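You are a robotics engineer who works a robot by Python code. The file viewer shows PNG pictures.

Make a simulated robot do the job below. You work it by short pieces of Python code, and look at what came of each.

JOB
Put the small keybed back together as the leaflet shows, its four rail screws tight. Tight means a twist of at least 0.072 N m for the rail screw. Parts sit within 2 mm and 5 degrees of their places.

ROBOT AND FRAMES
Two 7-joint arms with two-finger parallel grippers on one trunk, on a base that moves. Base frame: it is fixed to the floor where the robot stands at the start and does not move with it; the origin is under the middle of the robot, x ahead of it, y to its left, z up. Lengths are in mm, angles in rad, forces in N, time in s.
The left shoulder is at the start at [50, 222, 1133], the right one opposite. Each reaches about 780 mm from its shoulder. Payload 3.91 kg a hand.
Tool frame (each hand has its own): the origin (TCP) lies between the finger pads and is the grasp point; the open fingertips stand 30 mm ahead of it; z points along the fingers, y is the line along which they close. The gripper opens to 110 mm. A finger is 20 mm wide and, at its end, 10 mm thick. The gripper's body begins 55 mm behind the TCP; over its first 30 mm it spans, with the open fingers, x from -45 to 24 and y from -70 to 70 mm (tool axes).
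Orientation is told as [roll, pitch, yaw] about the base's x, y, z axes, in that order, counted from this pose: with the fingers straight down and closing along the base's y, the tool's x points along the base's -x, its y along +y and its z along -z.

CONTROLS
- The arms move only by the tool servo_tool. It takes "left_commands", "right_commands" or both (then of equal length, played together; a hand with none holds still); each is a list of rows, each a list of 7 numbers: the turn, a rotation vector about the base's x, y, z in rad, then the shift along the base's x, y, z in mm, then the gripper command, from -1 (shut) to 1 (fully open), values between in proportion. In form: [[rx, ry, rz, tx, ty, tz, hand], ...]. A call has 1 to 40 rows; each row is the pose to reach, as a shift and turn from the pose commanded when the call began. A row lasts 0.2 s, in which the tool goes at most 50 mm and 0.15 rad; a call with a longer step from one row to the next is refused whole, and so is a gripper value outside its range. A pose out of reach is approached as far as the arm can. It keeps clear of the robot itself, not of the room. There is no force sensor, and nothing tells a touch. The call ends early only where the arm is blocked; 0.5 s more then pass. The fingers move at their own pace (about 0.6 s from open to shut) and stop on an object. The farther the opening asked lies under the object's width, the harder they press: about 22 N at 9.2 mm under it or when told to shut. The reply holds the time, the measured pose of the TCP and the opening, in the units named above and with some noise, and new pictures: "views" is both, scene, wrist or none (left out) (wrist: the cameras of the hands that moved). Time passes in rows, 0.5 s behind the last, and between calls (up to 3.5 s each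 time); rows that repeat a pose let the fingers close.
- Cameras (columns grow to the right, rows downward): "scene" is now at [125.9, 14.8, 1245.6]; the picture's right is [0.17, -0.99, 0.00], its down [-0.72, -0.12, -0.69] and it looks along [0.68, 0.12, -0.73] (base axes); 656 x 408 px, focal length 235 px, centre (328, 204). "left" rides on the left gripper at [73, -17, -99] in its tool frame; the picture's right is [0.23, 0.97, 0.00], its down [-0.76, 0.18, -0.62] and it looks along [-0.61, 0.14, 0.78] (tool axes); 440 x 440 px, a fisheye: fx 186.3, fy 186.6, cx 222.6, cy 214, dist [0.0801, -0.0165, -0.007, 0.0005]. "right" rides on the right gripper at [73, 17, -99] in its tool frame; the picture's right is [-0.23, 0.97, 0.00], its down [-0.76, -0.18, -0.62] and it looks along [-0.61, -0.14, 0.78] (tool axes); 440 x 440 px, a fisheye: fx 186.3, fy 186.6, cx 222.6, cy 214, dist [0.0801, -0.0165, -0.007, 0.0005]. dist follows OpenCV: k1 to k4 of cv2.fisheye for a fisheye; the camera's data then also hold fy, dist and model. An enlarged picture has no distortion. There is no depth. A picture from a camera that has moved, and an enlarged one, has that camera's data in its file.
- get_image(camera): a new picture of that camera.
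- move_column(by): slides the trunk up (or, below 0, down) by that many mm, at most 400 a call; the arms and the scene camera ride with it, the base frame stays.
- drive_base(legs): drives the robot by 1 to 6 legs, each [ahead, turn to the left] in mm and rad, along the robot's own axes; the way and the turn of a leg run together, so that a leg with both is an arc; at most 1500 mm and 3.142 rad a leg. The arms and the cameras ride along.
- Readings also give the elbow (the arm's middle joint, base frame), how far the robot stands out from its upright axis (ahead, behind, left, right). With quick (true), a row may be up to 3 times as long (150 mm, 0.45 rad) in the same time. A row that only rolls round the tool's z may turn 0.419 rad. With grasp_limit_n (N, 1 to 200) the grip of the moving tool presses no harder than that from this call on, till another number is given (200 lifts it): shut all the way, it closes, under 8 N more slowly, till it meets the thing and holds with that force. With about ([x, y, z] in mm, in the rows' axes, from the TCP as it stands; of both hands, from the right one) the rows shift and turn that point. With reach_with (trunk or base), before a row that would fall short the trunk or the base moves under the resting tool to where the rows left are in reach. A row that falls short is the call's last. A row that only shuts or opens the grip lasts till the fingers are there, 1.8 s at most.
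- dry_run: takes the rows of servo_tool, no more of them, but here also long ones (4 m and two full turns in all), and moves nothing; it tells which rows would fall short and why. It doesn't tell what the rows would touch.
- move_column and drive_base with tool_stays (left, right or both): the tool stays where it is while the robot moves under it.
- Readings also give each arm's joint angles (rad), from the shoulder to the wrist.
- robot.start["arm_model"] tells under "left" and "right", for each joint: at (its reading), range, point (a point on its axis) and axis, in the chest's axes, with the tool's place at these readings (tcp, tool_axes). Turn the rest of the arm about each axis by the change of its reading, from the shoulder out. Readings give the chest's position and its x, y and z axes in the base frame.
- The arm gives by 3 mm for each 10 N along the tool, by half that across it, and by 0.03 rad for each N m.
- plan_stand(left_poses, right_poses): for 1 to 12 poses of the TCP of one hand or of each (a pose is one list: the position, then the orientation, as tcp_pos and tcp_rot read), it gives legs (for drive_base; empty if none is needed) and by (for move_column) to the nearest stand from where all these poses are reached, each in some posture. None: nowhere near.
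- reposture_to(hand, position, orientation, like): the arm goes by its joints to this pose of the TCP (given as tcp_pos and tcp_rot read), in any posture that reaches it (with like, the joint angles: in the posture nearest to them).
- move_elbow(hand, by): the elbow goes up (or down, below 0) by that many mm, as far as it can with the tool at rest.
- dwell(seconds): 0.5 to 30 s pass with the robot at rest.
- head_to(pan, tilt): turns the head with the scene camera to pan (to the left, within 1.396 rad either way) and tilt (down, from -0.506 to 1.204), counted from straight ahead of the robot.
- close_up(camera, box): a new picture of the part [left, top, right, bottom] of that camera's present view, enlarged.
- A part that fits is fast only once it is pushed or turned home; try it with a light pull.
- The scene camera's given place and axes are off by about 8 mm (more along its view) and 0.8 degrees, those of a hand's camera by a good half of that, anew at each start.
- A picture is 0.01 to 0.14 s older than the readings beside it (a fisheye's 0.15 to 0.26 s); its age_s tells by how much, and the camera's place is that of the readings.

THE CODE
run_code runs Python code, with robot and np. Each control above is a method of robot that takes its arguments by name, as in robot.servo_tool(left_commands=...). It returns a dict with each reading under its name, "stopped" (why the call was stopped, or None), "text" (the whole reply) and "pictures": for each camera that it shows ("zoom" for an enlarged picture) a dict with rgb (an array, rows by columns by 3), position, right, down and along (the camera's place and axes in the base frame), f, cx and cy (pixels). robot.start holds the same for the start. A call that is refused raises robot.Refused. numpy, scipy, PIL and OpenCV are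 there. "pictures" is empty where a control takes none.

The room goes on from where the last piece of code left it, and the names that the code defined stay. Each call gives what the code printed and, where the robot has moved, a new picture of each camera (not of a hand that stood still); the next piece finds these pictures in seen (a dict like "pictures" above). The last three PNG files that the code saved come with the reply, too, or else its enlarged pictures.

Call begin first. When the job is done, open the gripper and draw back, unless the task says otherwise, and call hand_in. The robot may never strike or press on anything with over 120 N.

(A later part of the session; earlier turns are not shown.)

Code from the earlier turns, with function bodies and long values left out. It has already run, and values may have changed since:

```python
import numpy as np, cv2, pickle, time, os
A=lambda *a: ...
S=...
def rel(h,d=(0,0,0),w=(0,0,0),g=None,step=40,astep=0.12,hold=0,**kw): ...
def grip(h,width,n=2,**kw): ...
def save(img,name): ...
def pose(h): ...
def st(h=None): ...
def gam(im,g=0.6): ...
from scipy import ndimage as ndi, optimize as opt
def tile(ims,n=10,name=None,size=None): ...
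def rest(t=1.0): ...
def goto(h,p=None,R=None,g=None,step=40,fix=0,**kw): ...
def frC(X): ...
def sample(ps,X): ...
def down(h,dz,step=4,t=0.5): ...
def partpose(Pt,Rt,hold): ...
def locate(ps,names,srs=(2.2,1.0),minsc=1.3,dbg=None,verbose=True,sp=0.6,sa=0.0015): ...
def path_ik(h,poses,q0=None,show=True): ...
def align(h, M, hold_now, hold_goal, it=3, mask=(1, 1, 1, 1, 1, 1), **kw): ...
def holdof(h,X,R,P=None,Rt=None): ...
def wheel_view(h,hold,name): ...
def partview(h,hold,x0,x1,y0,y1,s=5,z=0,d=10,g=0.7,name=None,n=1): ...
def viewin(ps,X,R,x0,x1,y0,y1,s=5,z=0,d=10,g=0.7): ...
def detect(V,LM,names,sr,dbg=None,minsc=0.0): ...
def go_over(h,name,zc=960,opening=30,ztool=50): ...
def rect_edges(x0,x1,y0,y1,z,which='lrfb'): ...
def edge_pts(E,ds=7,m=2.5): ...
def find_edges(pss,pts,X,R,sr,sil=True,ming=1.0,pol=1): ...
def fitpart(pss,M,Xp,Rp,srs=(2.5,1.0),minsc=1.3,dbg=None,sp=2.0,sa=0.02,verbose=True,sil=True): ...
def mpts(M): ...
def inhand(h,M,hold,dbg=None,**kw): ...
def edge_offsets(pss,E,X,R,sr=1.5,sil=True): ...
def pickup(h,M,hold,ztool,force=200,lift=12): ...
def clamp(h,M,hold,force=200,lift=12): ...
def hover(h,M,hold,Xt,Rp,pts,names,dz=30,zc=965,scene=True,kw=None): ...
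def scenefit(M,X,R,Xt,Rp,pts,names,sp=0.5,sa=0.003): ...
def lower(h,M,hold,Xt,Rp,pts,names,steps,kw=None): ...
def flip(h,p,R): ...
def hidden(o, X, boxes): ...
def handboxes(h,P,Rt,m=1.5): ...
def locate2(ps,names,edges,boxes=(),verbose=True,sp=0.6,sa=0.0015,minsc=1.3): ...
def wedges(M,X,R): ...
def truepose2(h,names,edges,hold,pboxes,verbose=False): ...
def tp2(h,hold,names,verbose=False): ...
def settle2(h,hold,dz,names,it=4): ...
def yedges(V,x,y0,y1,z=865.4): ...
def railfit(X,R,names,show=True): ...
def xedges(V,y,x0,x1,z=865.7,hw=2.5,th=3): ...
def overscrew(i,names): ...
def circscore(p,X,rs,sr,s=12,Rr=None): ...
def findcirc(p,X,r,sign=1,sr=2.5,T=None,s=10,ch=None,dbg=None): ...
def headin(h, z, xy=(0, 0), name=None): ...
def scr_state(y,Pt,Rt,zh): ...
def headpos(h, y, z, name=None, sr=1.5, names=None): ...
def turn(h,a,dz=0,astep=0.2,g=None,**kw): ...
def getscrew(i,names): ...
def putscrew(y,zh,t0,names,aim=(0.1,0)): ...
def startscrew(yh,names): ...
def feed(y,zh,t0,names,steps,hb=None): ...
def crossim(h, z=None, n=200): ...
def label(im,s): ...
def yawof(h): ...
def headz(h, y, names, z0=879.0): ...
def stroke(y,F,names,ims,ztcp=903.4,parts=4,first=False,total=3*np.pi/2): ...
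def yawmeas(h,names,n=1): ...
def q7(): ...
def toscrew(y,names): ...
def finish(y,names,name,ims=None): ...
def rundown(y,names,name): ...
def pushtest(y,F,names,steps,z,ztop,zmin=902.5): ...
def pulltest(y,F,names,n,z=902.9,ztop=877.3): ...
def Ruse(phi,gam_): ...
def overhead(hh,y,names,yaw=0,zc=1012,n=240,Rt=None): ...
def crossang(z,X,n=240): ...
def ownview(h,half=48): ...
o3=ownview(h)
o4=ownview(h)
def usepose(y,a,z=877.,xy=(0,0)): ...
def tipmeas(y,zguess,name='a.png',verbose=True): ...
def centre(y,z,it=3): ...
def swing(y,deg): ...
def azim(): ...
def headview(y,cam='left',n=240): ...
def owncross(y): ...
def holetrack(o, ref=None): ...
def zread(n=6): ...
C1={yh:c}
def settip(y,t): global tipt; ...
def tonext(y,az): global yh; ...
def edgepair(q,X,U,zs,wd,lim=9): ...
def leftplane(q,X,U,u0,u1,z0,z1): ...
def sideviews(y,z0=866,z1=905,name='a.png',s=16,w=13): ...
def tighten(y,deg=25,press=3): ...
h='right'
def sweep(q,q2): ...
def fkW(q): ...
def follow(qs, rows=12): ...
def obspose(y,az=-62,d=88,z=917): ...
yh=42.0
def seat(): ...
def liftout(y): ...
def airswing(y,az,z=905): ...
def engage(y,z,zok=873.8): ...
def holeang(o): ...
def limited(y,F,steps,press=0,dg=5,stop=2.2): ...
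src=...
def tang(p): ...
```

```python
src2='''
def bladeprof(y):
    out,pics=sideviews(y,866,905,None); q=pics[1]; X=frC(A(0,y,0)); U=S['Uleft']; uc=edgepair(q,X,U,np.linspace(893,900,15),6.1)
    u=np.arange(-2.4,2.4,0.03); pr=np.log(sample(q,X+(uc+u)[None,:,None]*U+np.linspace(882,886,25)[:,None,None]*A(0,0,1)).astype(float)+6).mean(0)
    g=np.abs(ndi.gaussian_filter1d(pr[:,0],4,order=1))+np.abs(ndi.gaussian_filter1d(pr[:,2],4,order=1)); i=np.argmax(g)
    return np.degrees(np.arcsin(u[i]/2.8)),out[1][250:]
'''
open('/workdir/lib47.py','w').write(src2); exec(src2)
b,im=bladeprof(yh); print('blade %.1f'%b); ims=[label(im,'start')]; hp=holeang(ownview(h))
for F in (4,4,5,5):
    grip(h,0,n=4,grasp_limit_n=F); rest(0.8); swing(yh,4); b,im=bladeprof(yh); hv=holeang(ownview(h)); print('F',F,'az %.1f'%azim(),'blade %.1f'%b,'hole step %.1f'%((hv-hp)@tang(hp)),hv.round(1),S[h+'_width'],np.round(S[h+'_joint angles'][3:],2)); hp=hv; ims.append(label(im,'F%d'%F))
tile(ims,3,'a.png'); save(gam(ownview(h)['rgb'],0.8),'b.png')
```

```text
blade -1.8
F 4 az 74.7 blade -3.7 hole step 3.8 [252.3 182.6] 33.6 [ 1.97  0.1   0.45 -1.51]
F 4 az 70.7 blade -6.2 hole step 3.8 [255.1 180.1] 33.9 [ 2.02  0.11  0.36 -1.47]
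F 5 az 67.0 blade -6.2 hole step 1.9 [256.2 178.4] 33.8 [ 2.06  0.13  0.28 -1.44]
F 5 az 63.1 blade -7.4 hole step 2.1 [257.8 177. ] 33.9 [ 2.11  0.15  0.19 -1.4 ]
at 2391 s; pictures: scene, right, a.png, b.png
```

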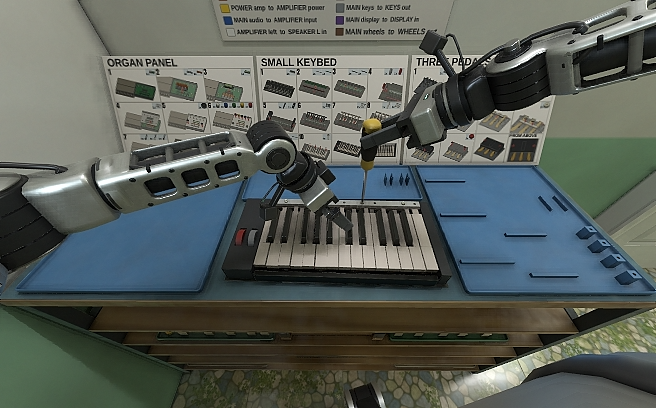

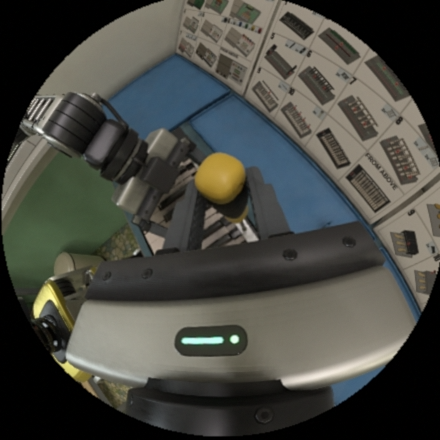

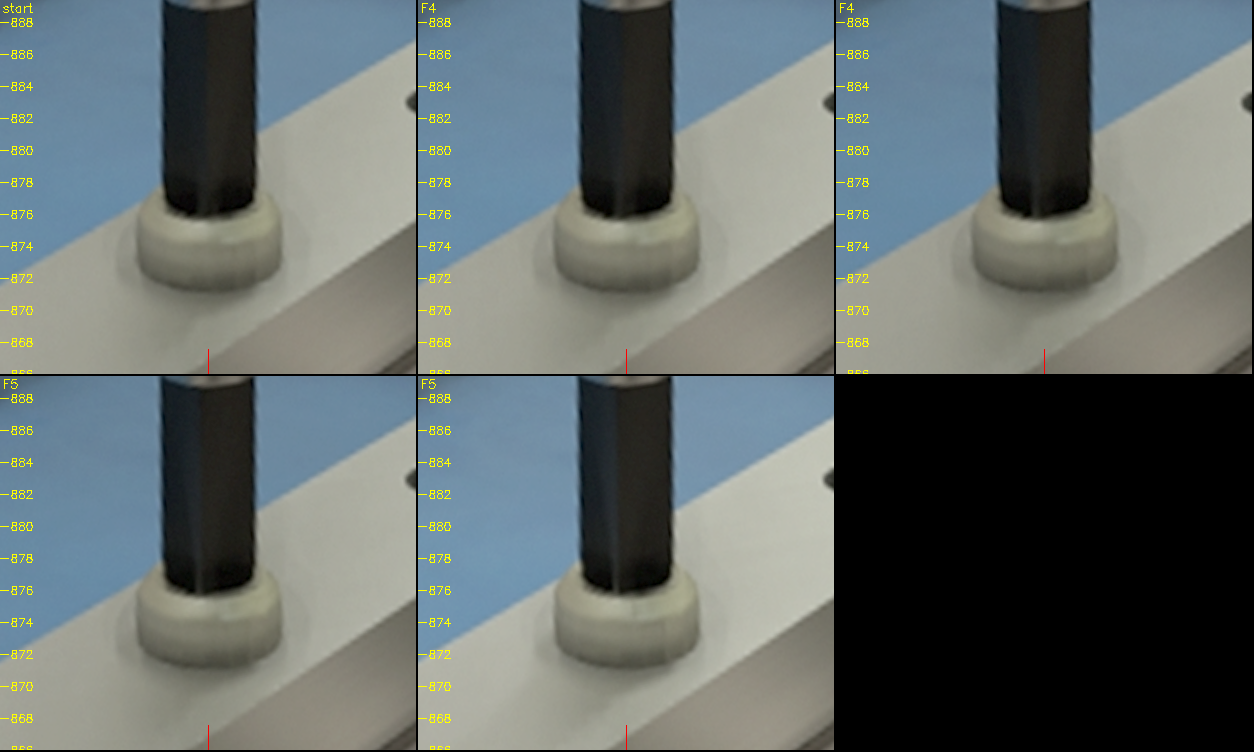

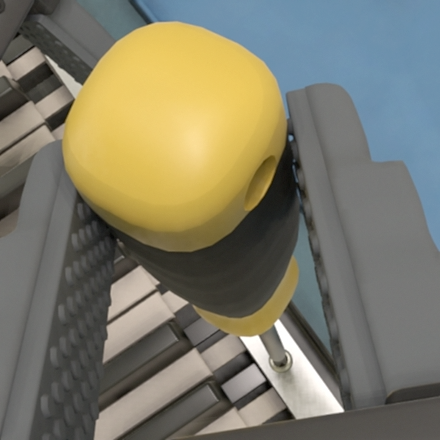

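```python
src='''
def liftout(y):
    grip(h,0,n=2,grasp_limit_n=12); rel(h,[0,0,2],step=1); rel(h,[0,0,5],step=1); grip(h,0,n=2,grasp_limit_n=200); rel(h,[0,0,24],step=4); rest(0.8)
    c,im=owncross(y); o=ownview(h); tile([im,gam(o['rgb'],0.8)],2,'b.png'); print('cross',c,'az %.1f'%azim(),'width',S[h+'_width']); return c
def bladeaz(y,z):
    # azimuth of the lifted blades, as a cross angle c (clockwise from the chassis axes, mod 90), from the tip's width in both side views
    out,pics=sideviews(y,866,z+27,'a.png'); return out
'''
open('/workdir/lib48.py','w').write(src); exec(src)
c=liftout(yh); C1[yh]=c+90; rho=(166-azim()-c)%90; print('roll about',rho); t,out=tipmeas(yh,903); settip(yh,t)
az=(166-rho-78)%90; az=az+90 if az<45 else az; print('next az',az)
ok=airswing(yh,110); assert ok
tonext(42.0,az); t,out=tipmeas(yh,890); print(S['lsc']); c,im=owncross(yh); print(c); save(im,'b.png')
```

```text
cross 63 az 62.9 width 33.0
roll about 40.05177114413155
tip off (W) [ 0.22 -0.02] z 904.86
tip in tool [-140.      1.06  121.31]
next az 47.94822885586845
79 [-0.46  2.29  0.23  1.91  0.12  0.59 -1.5 ] [ 258. -391. 1320.]
94 [-0.64  2.31  0.37  1.69  0.08  0.91 -1.64] [ 288. -382. 1305.]
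110 [-0.81  2.38  0.49  1.46  0.07  1.22 -1.78] [ 316. -356. 1290.]
right [ 496.6    4.1 1075.9] [ 0.001  0.949 -2.307] w 33.1 q [-0.66  2.43  0.62  2.18  0.82 -0.37 -1.7 ] elb [ 301. -347. 1327.]
tip off (W) [1.24 0.14] z 891.01
0.9069239
80
at 2411 s; pictures: scene, right, left, a.png, b.png
```

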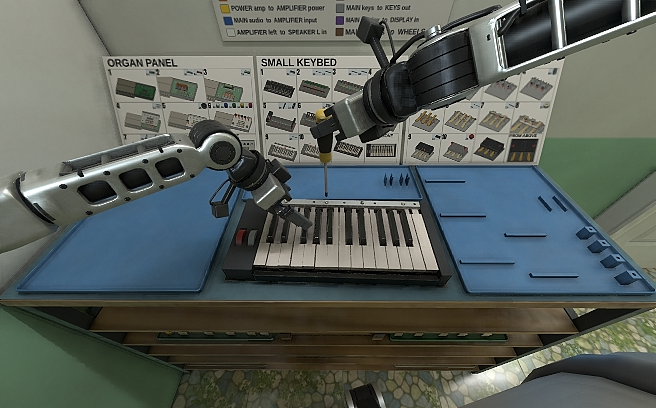

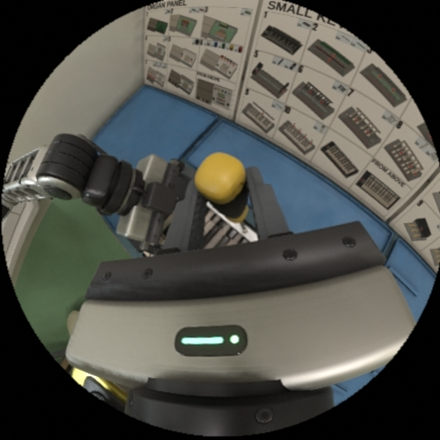

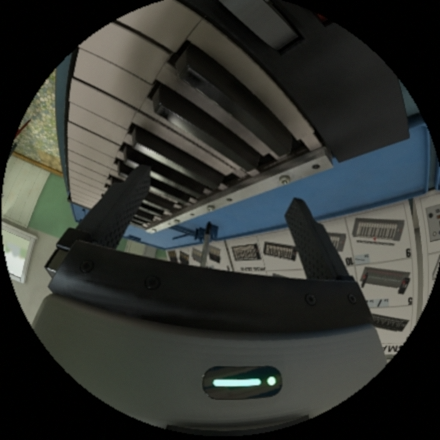

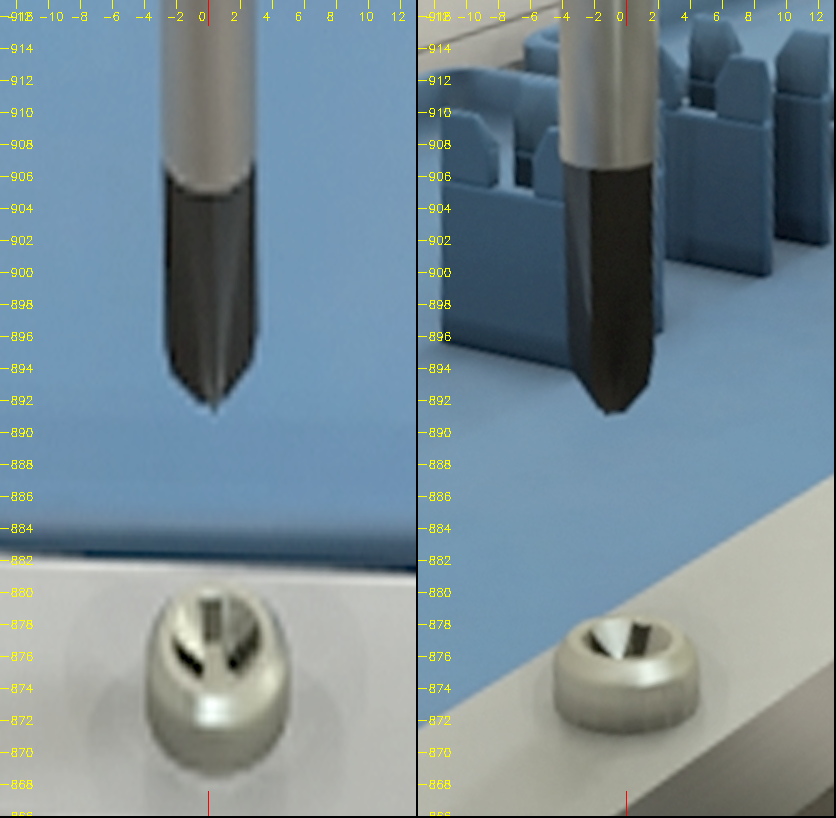

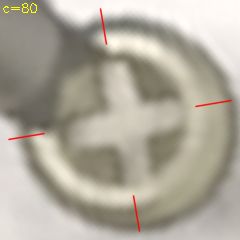

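```python
import inspect
import dis,io
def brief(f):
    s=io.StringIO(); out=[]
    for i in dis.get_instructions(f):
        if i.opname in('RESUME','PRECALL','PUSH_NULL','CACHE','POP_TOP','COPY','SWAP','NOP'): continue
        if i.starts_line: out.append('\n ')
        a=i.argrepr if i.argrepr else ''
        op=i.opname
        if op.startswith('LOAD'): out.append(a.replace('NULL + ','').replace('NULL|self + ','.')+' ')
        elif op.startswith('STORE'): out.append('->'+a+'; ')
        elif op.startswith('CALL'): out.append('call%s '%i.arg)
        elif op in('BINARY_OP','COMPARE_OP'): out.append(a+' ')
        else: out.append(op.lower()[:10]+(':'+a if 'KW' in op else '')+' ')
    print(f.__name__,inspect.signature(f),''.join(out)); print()
for n in ['airswing','tipmeas','centre','engage','swing','azim','limited','liftout','owncross','holeang','bladeprof']:
    brief(globals()[n])
```

```text
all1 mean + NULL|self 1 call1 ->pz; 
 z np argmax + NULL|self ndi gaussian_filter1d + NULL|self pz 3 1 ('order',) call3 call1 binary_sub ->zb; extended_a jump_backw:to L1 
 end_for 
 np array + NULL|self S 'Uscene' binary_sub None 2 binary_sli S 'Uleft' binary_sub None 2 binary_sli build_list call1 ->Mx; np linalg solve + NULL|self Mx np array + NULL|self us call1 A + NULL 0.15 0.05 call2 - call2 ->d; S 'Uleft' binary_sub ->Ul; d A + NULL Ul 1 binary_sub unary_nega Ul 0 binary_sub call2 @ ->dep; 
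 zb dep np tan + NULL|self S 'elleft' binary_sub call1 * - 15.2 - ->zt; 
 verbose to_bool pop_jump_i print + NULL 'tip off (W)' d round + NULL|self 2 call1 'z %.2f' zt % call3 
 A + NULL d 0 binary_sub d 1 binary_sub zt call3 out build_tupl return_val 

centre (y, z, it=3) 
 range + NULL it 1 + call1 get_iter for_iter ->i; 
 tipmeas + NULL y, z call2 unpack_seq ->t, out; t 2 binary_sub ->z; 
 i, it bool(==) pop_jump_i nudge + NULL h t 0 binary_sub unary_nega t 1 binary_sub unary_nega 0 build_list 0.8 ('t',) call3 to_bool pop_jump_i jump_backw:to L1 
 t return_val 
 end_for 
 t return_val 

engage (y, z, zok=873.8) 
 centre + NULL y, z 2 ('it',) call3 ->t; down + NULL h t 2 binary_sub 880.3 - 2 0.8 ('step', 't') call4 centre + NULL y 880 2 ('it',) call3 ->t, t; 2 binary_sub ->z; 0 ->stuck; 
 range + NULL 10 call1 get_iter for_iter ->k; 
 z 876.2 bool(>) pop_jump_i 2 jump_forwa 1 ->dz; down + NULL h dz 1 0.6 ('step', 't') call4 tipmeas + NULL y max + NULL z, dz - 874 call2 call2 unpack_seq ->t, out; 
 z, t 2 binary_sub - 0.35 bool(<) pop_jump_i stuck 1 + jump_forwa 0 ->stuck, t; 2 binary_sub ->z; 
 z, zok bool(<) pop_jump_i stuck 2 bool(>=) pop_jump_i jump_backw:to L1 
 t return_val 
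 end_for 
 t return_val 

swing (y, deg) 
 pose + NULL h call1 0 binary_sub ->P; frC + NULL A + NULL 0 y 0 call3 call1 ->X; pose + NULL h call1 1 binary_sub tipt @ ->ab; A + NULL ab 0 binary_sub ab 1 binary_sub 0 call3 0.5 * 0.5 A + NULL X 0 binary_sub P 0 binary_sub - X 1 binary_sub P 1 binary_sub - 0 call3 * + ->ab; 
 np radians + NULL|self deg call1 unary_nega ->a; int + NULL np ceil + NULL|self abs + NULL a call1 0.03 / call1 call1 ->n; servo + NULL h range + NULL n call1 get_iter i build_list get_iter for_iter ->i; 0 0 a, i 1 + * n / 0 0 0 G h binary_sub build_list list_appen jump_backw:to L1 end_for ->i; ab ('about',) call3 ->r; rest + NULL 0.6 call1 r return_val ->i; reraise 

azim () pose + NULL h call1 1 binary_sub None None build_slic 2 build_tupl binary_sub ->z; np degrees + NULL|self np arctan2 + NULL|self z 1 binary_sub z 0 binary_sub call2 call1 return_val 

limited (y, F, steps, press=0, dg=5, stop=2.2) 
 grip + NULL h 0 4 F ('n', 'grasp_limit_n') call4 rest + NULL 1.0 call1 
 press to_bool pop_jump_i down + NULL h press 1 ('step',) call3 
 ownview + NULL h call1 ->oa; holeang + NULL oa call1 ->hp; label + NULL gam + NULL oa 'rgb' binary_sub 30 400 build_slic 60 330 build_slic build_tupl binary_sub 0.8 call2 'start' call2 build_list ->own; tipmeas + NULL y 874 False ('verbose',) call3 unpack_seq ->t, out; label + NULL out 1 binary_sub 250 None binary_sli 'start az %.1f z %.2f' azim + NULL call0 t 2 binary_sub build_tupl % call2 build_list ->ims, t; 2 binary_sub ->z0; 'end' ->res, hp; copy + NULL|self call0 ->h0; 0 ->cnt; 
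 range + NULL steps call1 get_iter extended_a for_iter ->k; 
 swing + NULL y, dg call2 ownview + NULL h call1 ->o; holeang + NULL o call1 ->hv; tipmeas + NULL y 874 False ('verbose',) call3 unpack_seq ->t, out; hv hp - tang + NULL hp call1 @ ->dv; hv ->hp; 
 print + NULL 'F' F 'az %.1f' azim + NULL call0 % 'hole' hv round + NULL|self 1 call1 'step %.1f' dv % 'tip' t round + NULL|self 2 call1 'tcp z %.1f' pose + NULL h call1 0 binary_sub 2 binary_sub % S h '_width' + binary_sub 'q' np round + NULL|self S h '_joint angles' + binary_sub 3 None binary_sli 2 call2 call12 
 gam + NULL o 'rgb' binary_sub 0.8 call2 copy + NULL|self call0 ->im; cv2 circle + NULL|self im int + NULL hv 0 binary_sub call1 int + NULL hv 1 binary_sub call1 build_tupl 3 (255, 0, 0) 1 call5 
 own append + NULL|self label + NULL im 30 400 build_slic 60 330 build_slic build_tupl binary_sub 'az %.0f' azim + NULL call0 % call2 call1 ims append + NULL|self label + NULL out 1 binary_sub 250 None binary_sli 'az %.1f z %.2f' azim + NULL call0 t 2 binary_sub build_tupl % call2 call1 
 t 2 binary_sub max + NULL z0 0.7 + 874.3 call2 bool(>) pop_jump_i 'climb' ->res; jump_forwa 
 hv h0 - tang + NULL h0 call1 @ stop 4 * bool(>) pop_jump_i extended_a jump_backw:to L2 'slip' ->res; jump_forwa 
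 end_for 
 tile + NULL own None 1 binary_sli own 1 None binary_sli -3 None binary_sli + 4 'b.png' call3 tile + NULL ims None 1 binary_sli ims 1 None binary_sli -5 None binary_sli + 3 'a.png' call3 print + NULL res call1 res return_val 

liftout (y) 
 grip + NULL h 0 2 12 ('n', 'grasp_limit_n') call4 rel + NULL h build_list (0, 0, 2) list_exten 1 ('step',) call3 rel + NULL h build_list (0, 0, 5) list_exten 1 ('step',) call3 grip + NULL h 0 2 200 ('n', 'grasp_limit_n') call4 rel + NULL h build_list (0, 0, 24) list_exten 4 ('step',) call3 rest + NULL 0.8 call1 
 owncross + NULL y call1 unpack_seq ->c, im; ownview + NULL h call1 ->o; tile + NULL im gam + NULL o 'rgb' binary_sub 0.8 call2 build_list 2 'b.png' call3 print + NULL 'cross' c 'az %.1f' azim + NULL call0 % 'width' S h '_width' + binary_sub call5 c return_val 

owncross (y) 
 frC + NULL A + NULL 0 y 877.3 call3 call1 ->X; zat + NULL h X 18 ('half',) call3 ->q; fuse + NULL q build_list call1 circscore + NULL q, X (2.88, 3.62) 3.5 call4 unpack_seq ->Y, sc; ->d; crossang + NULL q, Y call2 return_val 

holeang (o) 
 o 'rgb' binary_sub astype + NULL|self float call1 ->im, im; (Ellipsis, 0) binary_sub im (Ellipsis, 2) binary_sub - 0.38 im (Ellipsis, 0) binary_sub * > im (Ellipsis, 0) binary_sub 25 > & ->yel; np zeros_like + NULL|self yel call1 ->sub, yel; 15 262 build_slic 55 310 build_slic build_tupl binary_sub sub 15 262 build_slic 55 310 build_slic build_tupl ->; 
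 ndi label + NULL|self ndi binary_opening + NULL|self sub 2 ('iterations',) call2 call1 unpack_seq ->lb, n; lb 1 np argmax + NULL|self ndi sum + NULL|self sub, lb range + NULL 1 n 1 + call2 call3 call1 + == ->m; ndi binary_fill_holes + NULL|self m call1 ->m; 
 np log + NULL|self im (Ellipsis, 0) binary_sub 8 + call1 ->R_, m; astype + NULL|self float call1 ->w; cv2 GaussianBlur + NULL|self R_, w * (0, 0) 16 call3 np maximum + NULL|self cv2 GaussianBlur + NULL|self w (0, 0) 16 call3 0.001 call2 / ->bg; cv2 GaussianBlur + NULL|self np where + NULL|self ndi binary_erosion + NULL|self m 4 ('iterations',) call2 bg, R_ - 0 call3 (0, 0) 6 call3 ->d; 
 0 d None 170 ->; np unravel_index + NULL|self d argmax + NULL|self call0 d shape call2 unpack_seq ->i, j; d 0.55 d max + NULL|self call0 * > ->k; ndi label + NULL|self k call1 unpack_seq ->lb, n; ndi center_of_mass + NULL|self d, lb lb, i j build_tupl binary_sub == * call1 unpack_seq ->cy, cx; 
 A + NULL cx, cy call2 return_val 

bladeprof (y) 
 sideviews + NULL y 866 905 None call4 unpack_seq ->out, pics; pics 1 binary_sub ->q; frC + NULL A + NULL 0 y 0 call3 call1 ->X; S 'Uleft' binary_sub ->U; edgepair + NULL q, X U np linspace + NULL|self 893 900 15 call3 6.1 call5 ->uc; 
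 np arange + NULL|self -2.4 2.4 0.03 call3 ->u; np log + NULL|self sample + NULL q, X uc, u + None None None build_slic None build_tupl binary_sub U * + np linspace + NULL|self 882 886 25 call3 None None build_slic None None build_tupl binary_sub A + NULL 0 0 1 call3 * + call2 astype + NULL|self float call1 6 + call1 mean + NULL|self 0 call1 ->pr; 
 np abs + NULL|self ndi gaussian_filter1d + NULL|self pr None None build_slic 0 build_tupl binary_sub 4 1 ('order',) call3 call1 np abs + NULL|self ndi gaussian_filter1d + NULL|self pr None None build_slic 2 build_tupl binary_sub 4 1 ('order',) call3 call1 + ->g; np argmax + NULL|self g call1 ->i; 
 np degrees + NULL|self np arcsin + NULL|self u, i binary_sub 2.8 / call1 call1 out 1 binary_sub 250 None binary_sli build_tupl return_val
at 2411 s; pictures: none, as the robot has not moved
```

```python
print('az',azim()); t=engage(42.0,890); print(t); st(h)
```

```text
az 47.74814771854715
tip off (W) [1.24 0.14] z 891.01
tip off (W) [0.35 0.15] z 890.64
tip off (W) [1.16 0.41] z 879.90
tip off (W) [-0.93 -0.54] z 879.82
tip off (W) [0.27 0.55] z 880.24
tip off (W) [0.16 0.63] z 877.80
tip off (W) [0.37 0.63] z 876.58
tip off (W) [0.5  0.33] z 874.88
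tip off (W) [ 0.37 -0.12] z 873.44
[  0.373  -0.12  873.436]
right [ 495.5    3.5 1059.3] [ 0.008  0.948 -2.3  ] w 33.0 q [-0.76  2.39  0.67  2.19  0.74 -0.43 -1.69] elb [ 312. -353. 1309.]
at 2422 s; pictures: scene, right, a.png
```

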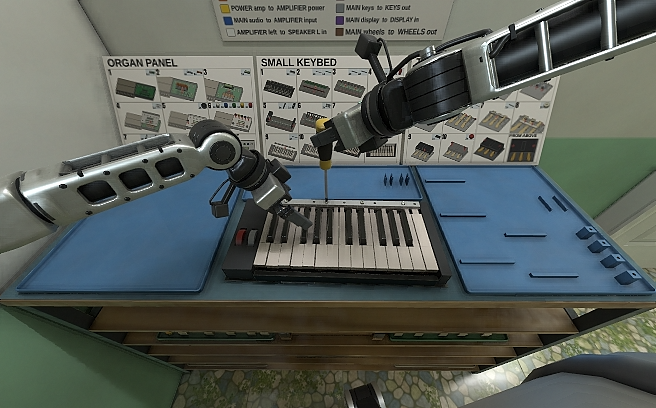

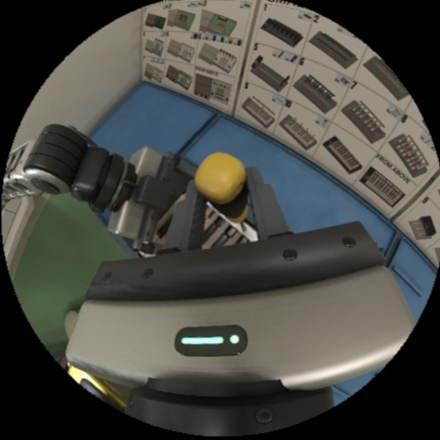

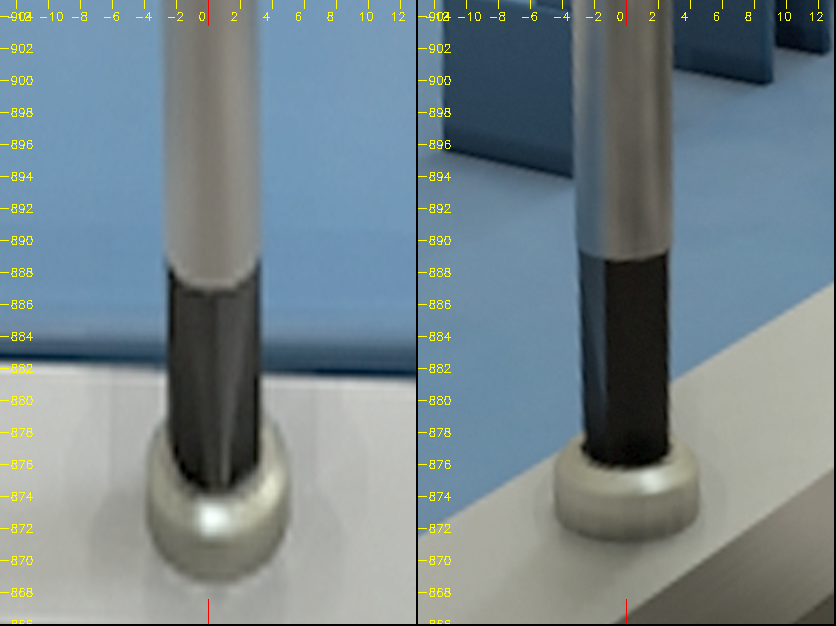

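```python
res=limited(42.0,5,4,press=1); print(bladeprof(42.0)[0])
```

```text
F 5 az 42.4 hole [258.6 175.7] step 0.5 tip [  0.46  -0.17 873.45] tcp z 1059.4 33.4 q [ 2.22  0.72 -0.56 -1.6 ]
F 5 az 37.4 hole [258.5 175.5] step 0.2 tip [  0.45  -0.14 873.46] tcp z 1057.7 33.4 q [ 2.24  0.71 -0.68 -1.51]
F 5 az 32.3 hole [258.8 175.4] step 0.2 tip [  0.39  -0.15 873.47] tcp z 1059.8 33.4 q [ 2.25  0.72 -0.8  -1.44]
F 5 az 27.4 hole [258.3 174.9] step 0.2 tip [  0.48  -0.14 873.46] tcp z 1059.4 33.6 q [ 2.25  0.75 -0.92 -1.39]
end
-42.454150204401024
at 2431 s; pictures: scene, right, b.png, a.png
```

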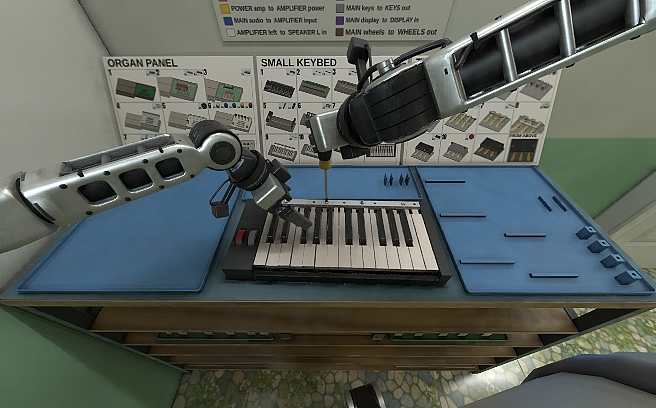

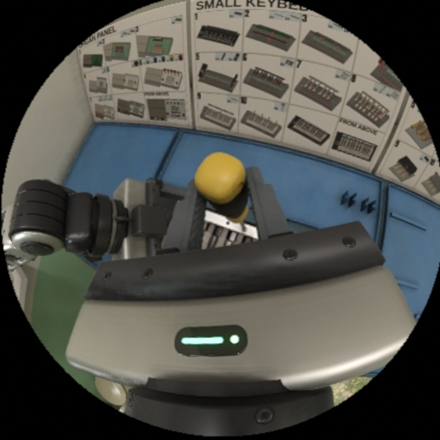

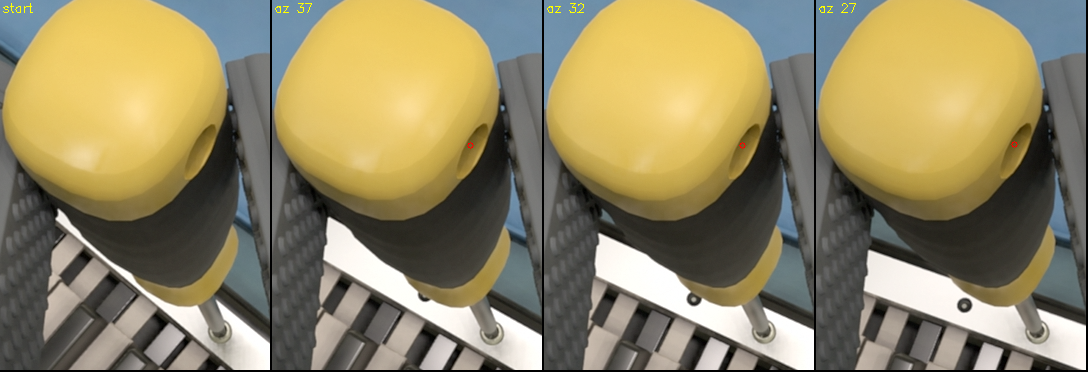

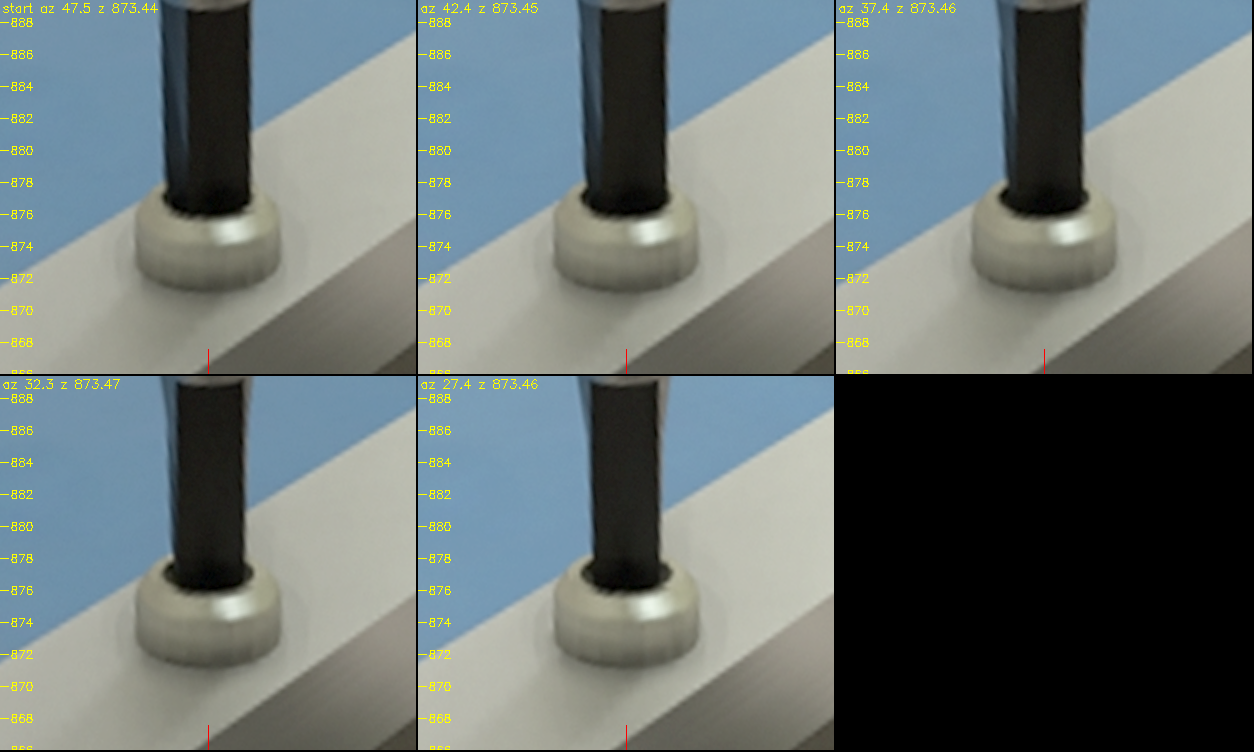

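```python
c=liftout(42.0); az=azim(); print('rho',(166-az-c)%90)
```

```text
cross 11 az 27.6 width 33.2
rho 37.44711579833972
at 2437 s; pictures: scene, right, b.png
```

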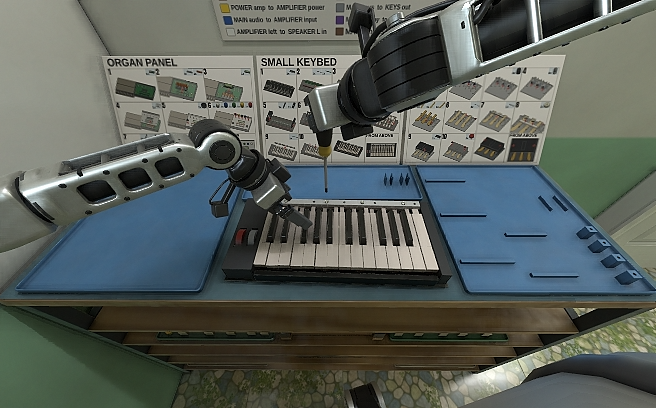

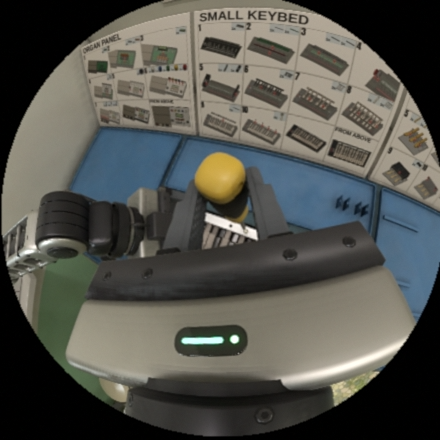

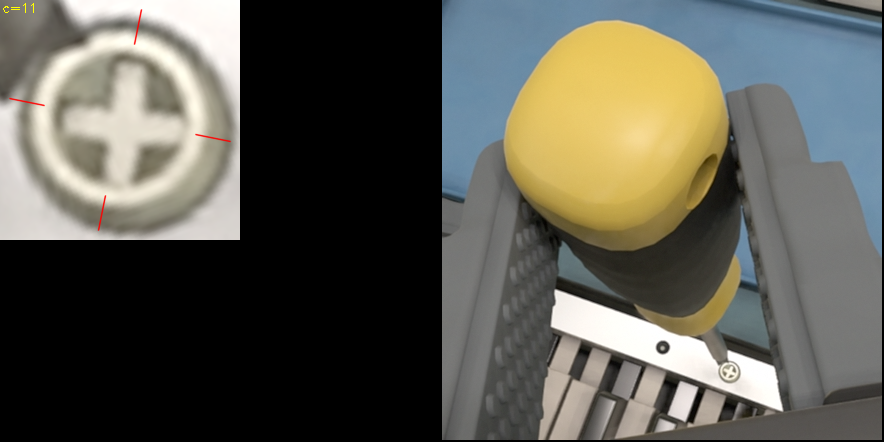

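```python
airswing(42.0,117.0); print(azim()); st(h)
P,R_=usepose(42.0,117.0,890); goto(h,P,R_,step=5); rest(1.0)
t=engage(42.0,890); print(t); st(h)
```

```text
50 [-0.74  2.32  0.77  2.16  1.08 -0.44 -2.05] [ 304. -369. 1300.]
72 [-0.56  2.53  0.38  1.96  0.44  0.31 -1.56] [ 287. -327. 1353.]
95 [-0.81  2.44  0.6   1.67  0.08  0.75 -1.52] [ 325. -338. 1302.]
117 [-0.99  2.55  0.72  1.33  0.04  1.22 -1.72] [ 355. -298. 1278.]
116.55318757948392
right [ 511.7   -1.1 1089.5] [ 0.01   0.943 -1.095] w 33.2 q [-0.99  2.55  0.72  1.33  0.04  1.22 -1.72] elb [ 355. -298. 1278.]
tip off (W) [2.11 0.08] z 890.23
tip off (W) [0.51 0.18] z 889.94
tip off (W) [0.61 0.48] z 879.88
tip off (W) [0.75 0.58] z 878.01
tip off (W) [0.81 0.64] z 876.10
tip off (W) [-0.28 -0.35] z 874.85
tip off (W) [ 0.08 -0.4 ] z 873.76
[  0.076  -0.399 873.757]
right [ 512.    -1.2 1059.2] [ 0.013  0.942 -1.081] w 33.0 q [-1.05  2.55  0.72  1.33  0.03  1.18 -1.77] elb [ 361. -298. 1264.]
at 2456 s; pictures: scene, right, a.png
```

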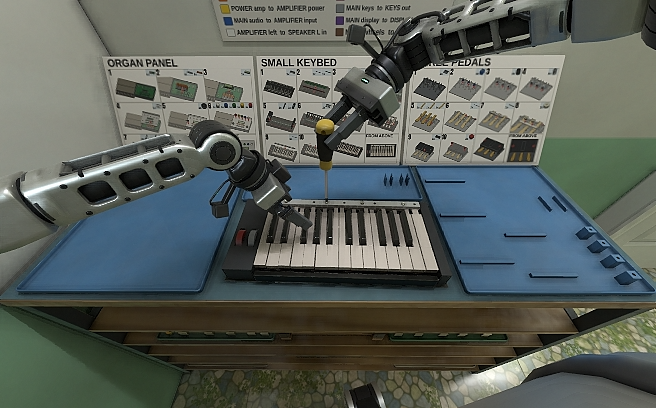

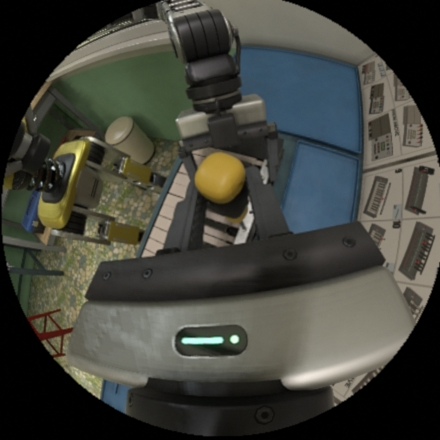

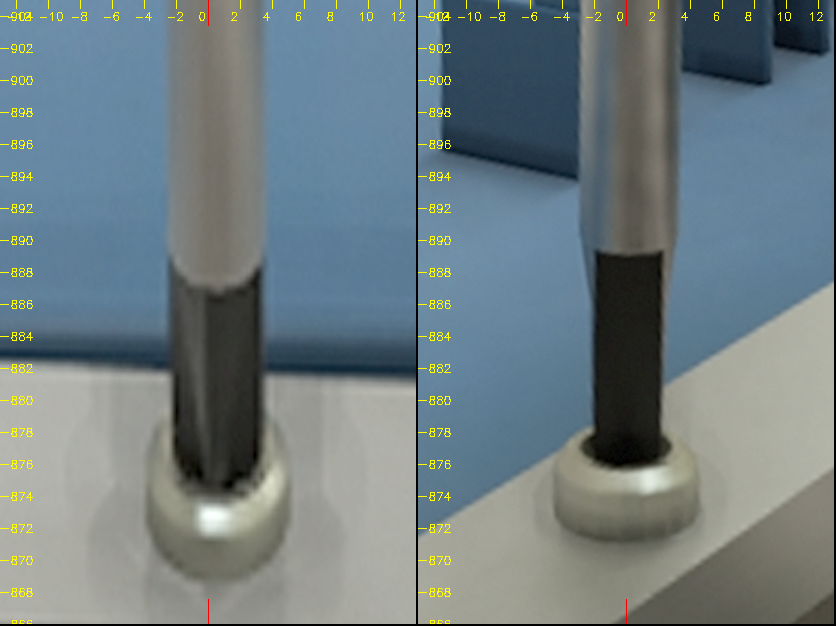

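```python
res=limited(42.0,5,9,press=1); print(bladeprof(42.0)[0])
```

```text
F 5 az 112.2 hole [252.9 180.7] step -0.4 tip [  0.15  -0.32 873.47] tcp z 1057.0 33.6 q [ 1.41  0.04  1.08 -1.73]
F 5 az 107.2 hole [252.6 179.4] step 0.9 tip [  0.07  -0.2  873.52] tcp z 1058.7 33.6 q [ 1.49  0.05  0.98 -1.69]
F 5 az 102.4 hole [254.6 178.8] step 1.6 tip [  0.2   -0.22 873.44] tcp z 1058.3 33.5 q [ 1.57  0.05  0.87 -1.64]
F 5 az 97.2 hole [254.3 179. ] step -0.3 tip [  0.13  -0.2  873.46] tcp z 1056.9 33.5 q [ 1.65  0.06  0.76 -1.59]
F 5 az 92.5 hole [255.  178.6] step 0.7 tip [  0.29  -0.17 873.49] tcp z 1058.7 33.5 q [ 1.71  0.06  0.66 -1.54]
F 5 az 87.1 hole [254.8 178.3] step 0.2 tip [  0.26  -0.17 873.44] tcp z 1058.3 33.5 q [ 1.79  0.08  0.55 -1.5 ]
F 5 az 82.4 hole [254.3 178.5] step -0.5 tip [  0.29  -0.22 873.42] tcp z 1057.9 33.5 q [ 1.85  0.09  0.44 -1.46]
F 5 az 77.4 hole [254.8 177.7] step 1.0 tip [  0.32  -0.22 873.41] tcp z 1059.0 33.7 q [ 1.92  0.1   0.33 -1.4 ]
F 5 az 72.2 hole [121.2 221.5] step -109.3 tip [  0.24  -0.2  873.44] tcp z 1058.8 33.5 q [ 1.98  0.13  0.22 -1.36]
end
3.685841808088921
at 2472 s; pictures: scene, right, b.png, a.png
```

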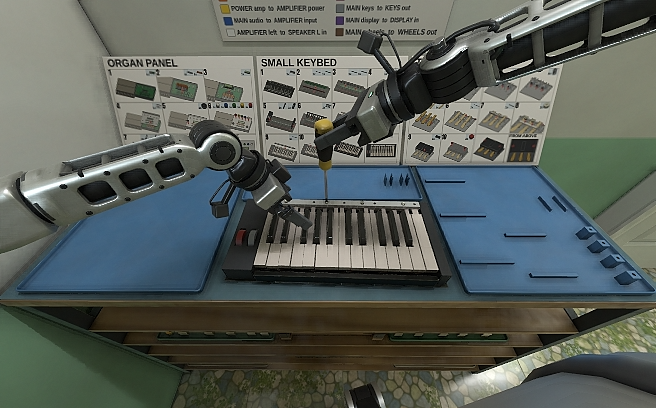

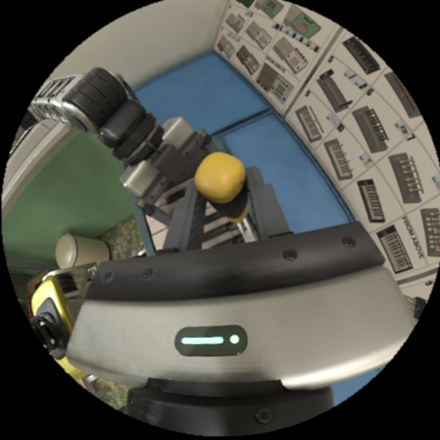

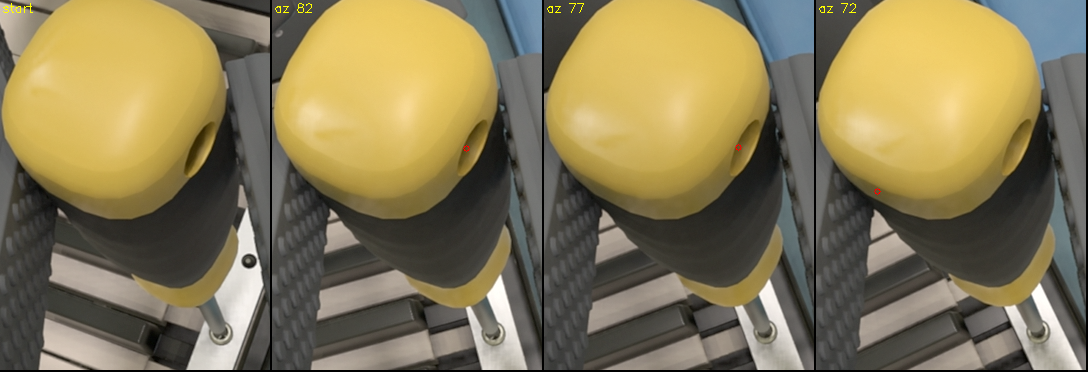

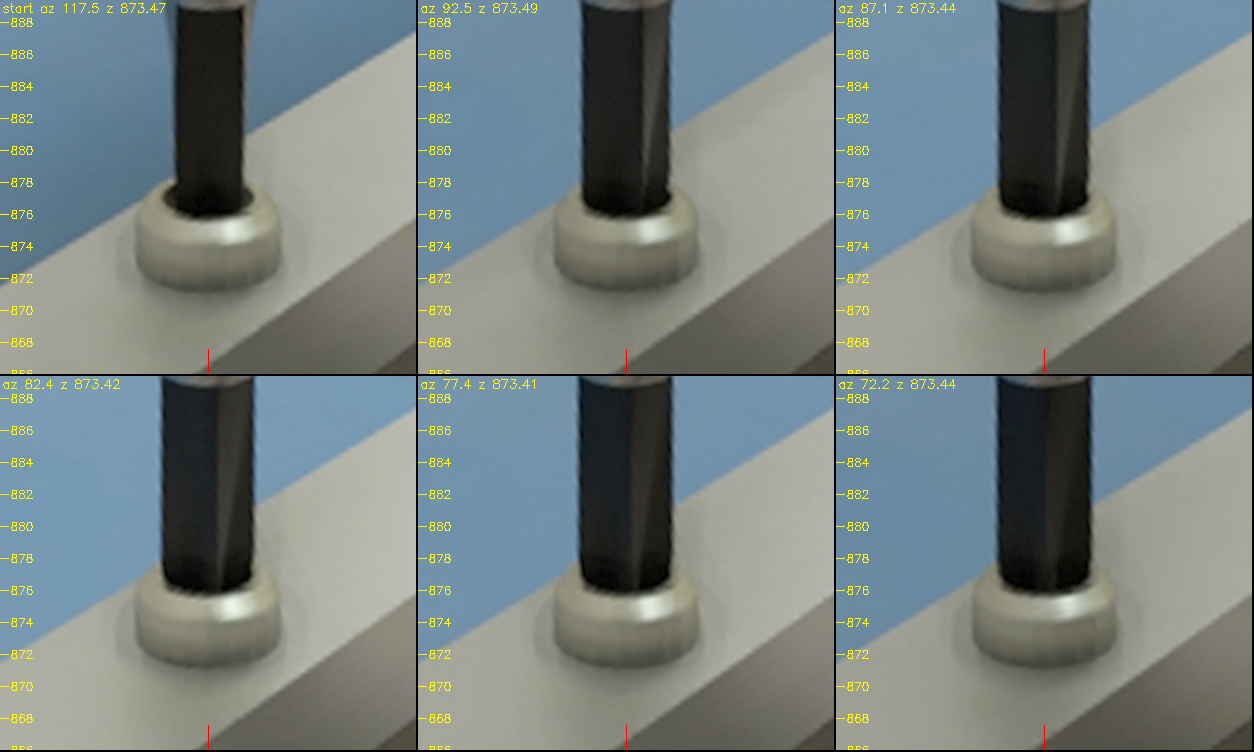

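```python
def turn2(y,steps,dg=5,stopn=2):
    b0,im=bladeprof(y); o=ownview(h)
    own=[label(gam(o['rgb'][30:400,60:330],0.8),'start')]; ims=[label(im,'az %.1f b %.1f'%(azim(),b0))]; cnt=0; res='end'
    for k in range(steps):
        a0=azim(); swing(y,dg); b,im=bladeprof(y); o=ownview(h); t,_=tipmeas(y,874,verbose=False)
        print('az %.1f (d %.1f) blade %.1f (d %.1f) tip'%(azim(),azim()-a0,b,b-b0),t.round(2),'hole',holeang(o).round(1),'w',S[h+'_width'],np.round(S[h+'_joint angles'][3:],2))
        own.append(label(gam(o['rgb'][30:400,60:330],0.8),'az %.0f'%azim())); ims.append(label(im,'az %.1f b %.1f'%(azim(),b)))
        cnt=cnt+1 if abs(b-b0)<0.35*abs(dg) else 0
        b0=b
        if t[2]>874.3: res='climb'; break
        if cnt>=stopn: res='stand'; break
    tile(own[:1]+own[1:][-3:],4,'b.png'); tile(ims[:1]+ims[1:][-5:],3,'a.png'); print(res); return res
turn2(42.0,4)
```

```text
az 67.0 (d -5.2) blade -0.0 (d -3.1) tip [  0.3   -0.2  873.43] hole [122.6 221.9] w 33.5 [ 2.03  0.16  0.1  -1.31]
az 62.3 (d -4.6) blade -4.3 (d -4.3) tip [  0.44  -0.22 873.39] hole [121.4 221.6] w 33.5 [ 2.08  0.19 -0.   -1.27]
az 57.4 (d -4.9) blade -8.6 (d -4.3) tip [  0.45  -0.19 873.35] hole [120.5 221.7] w 33.7 [ 2.12  0.23 -0.1  -1.23]
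az 52.5 (d -4.9) blade -13.6 (d -5.0) tip [  0.46  -0.22 873.34] hole [123.3 223.2] w 33.7 [ 2.16  0.28 -0.22 -1.18]
end
at 2479 s; pictures: scene, right, b.png, a.png
```

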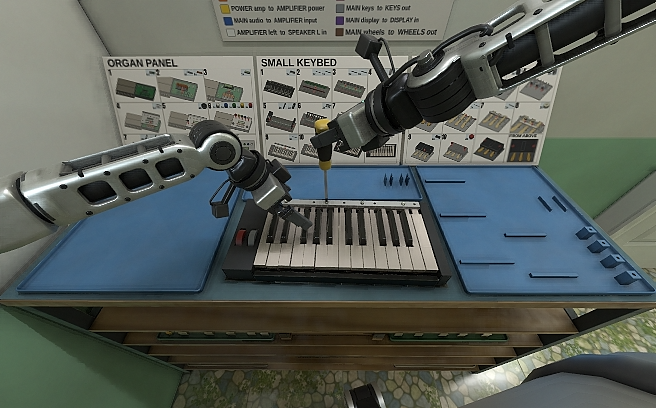

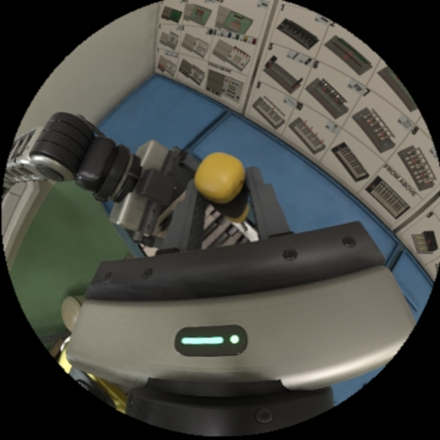

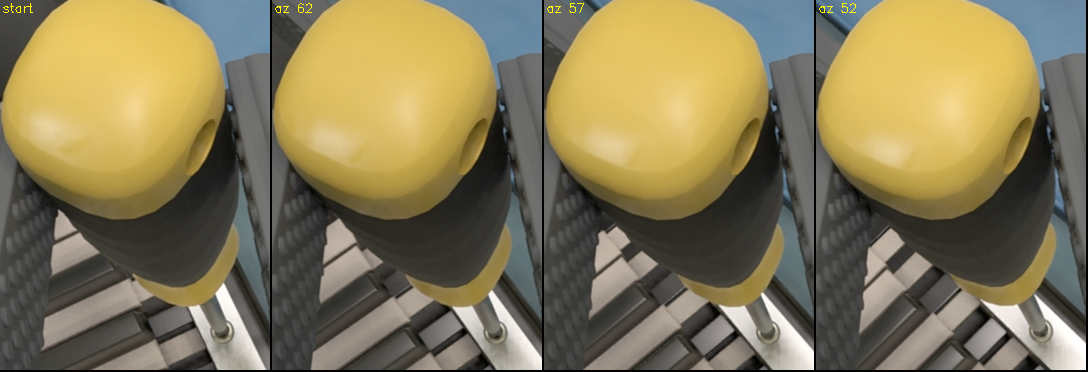

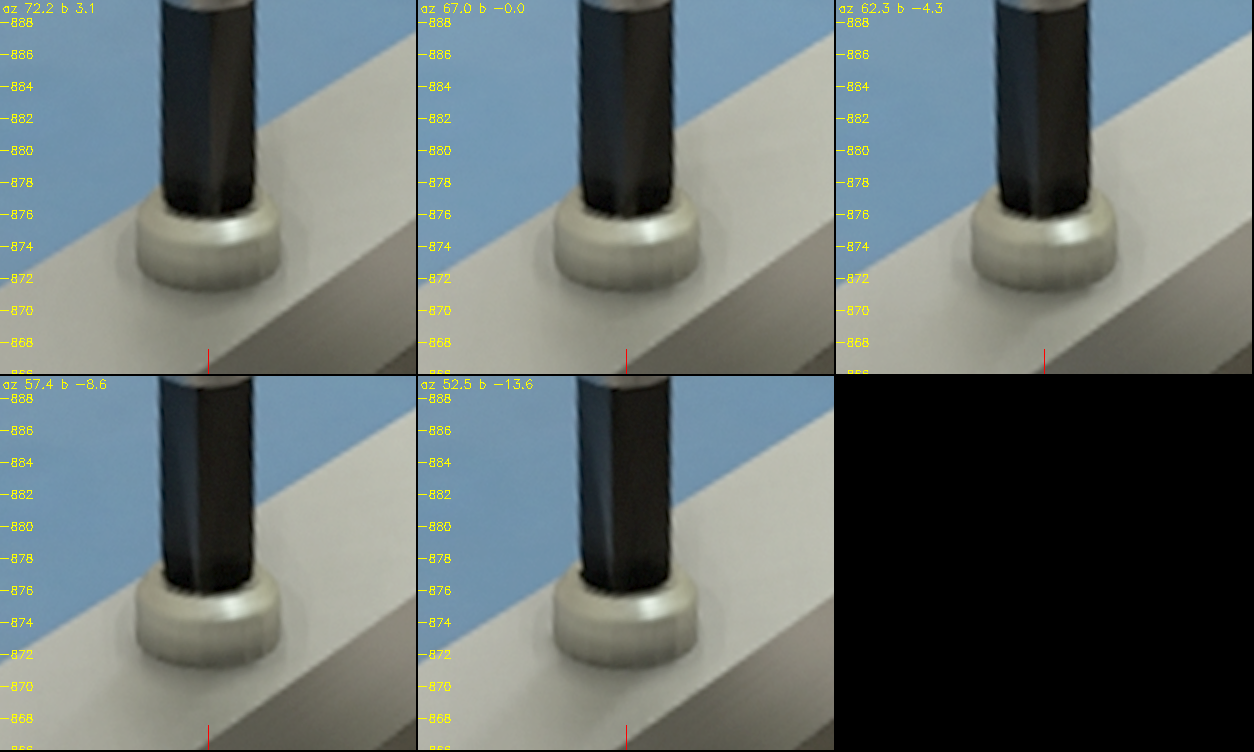

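```python
grip(h,0,4,grasp_limit_n=3); rest(1.0); turn2(42.0,3,dg=4)
```

```text
az 48.6 (d -3.8) blade -13.0 (d 0.0) tip [  0.6   -0.19 873.37] hole [127.3 222.1] w 33.8 [ 2.18  0.41 -0.3  -1.24]
az 44.3 (d -4.3) blade -11.7 (d 1.3) tip [  0.47  -0.09 873.32] hole [124.4 218.8] w 33.2 [ 2.21  0.54 -0.42 -1.34]
stand
at 2484 s; pictures: scene, right, b.png, a.png
```

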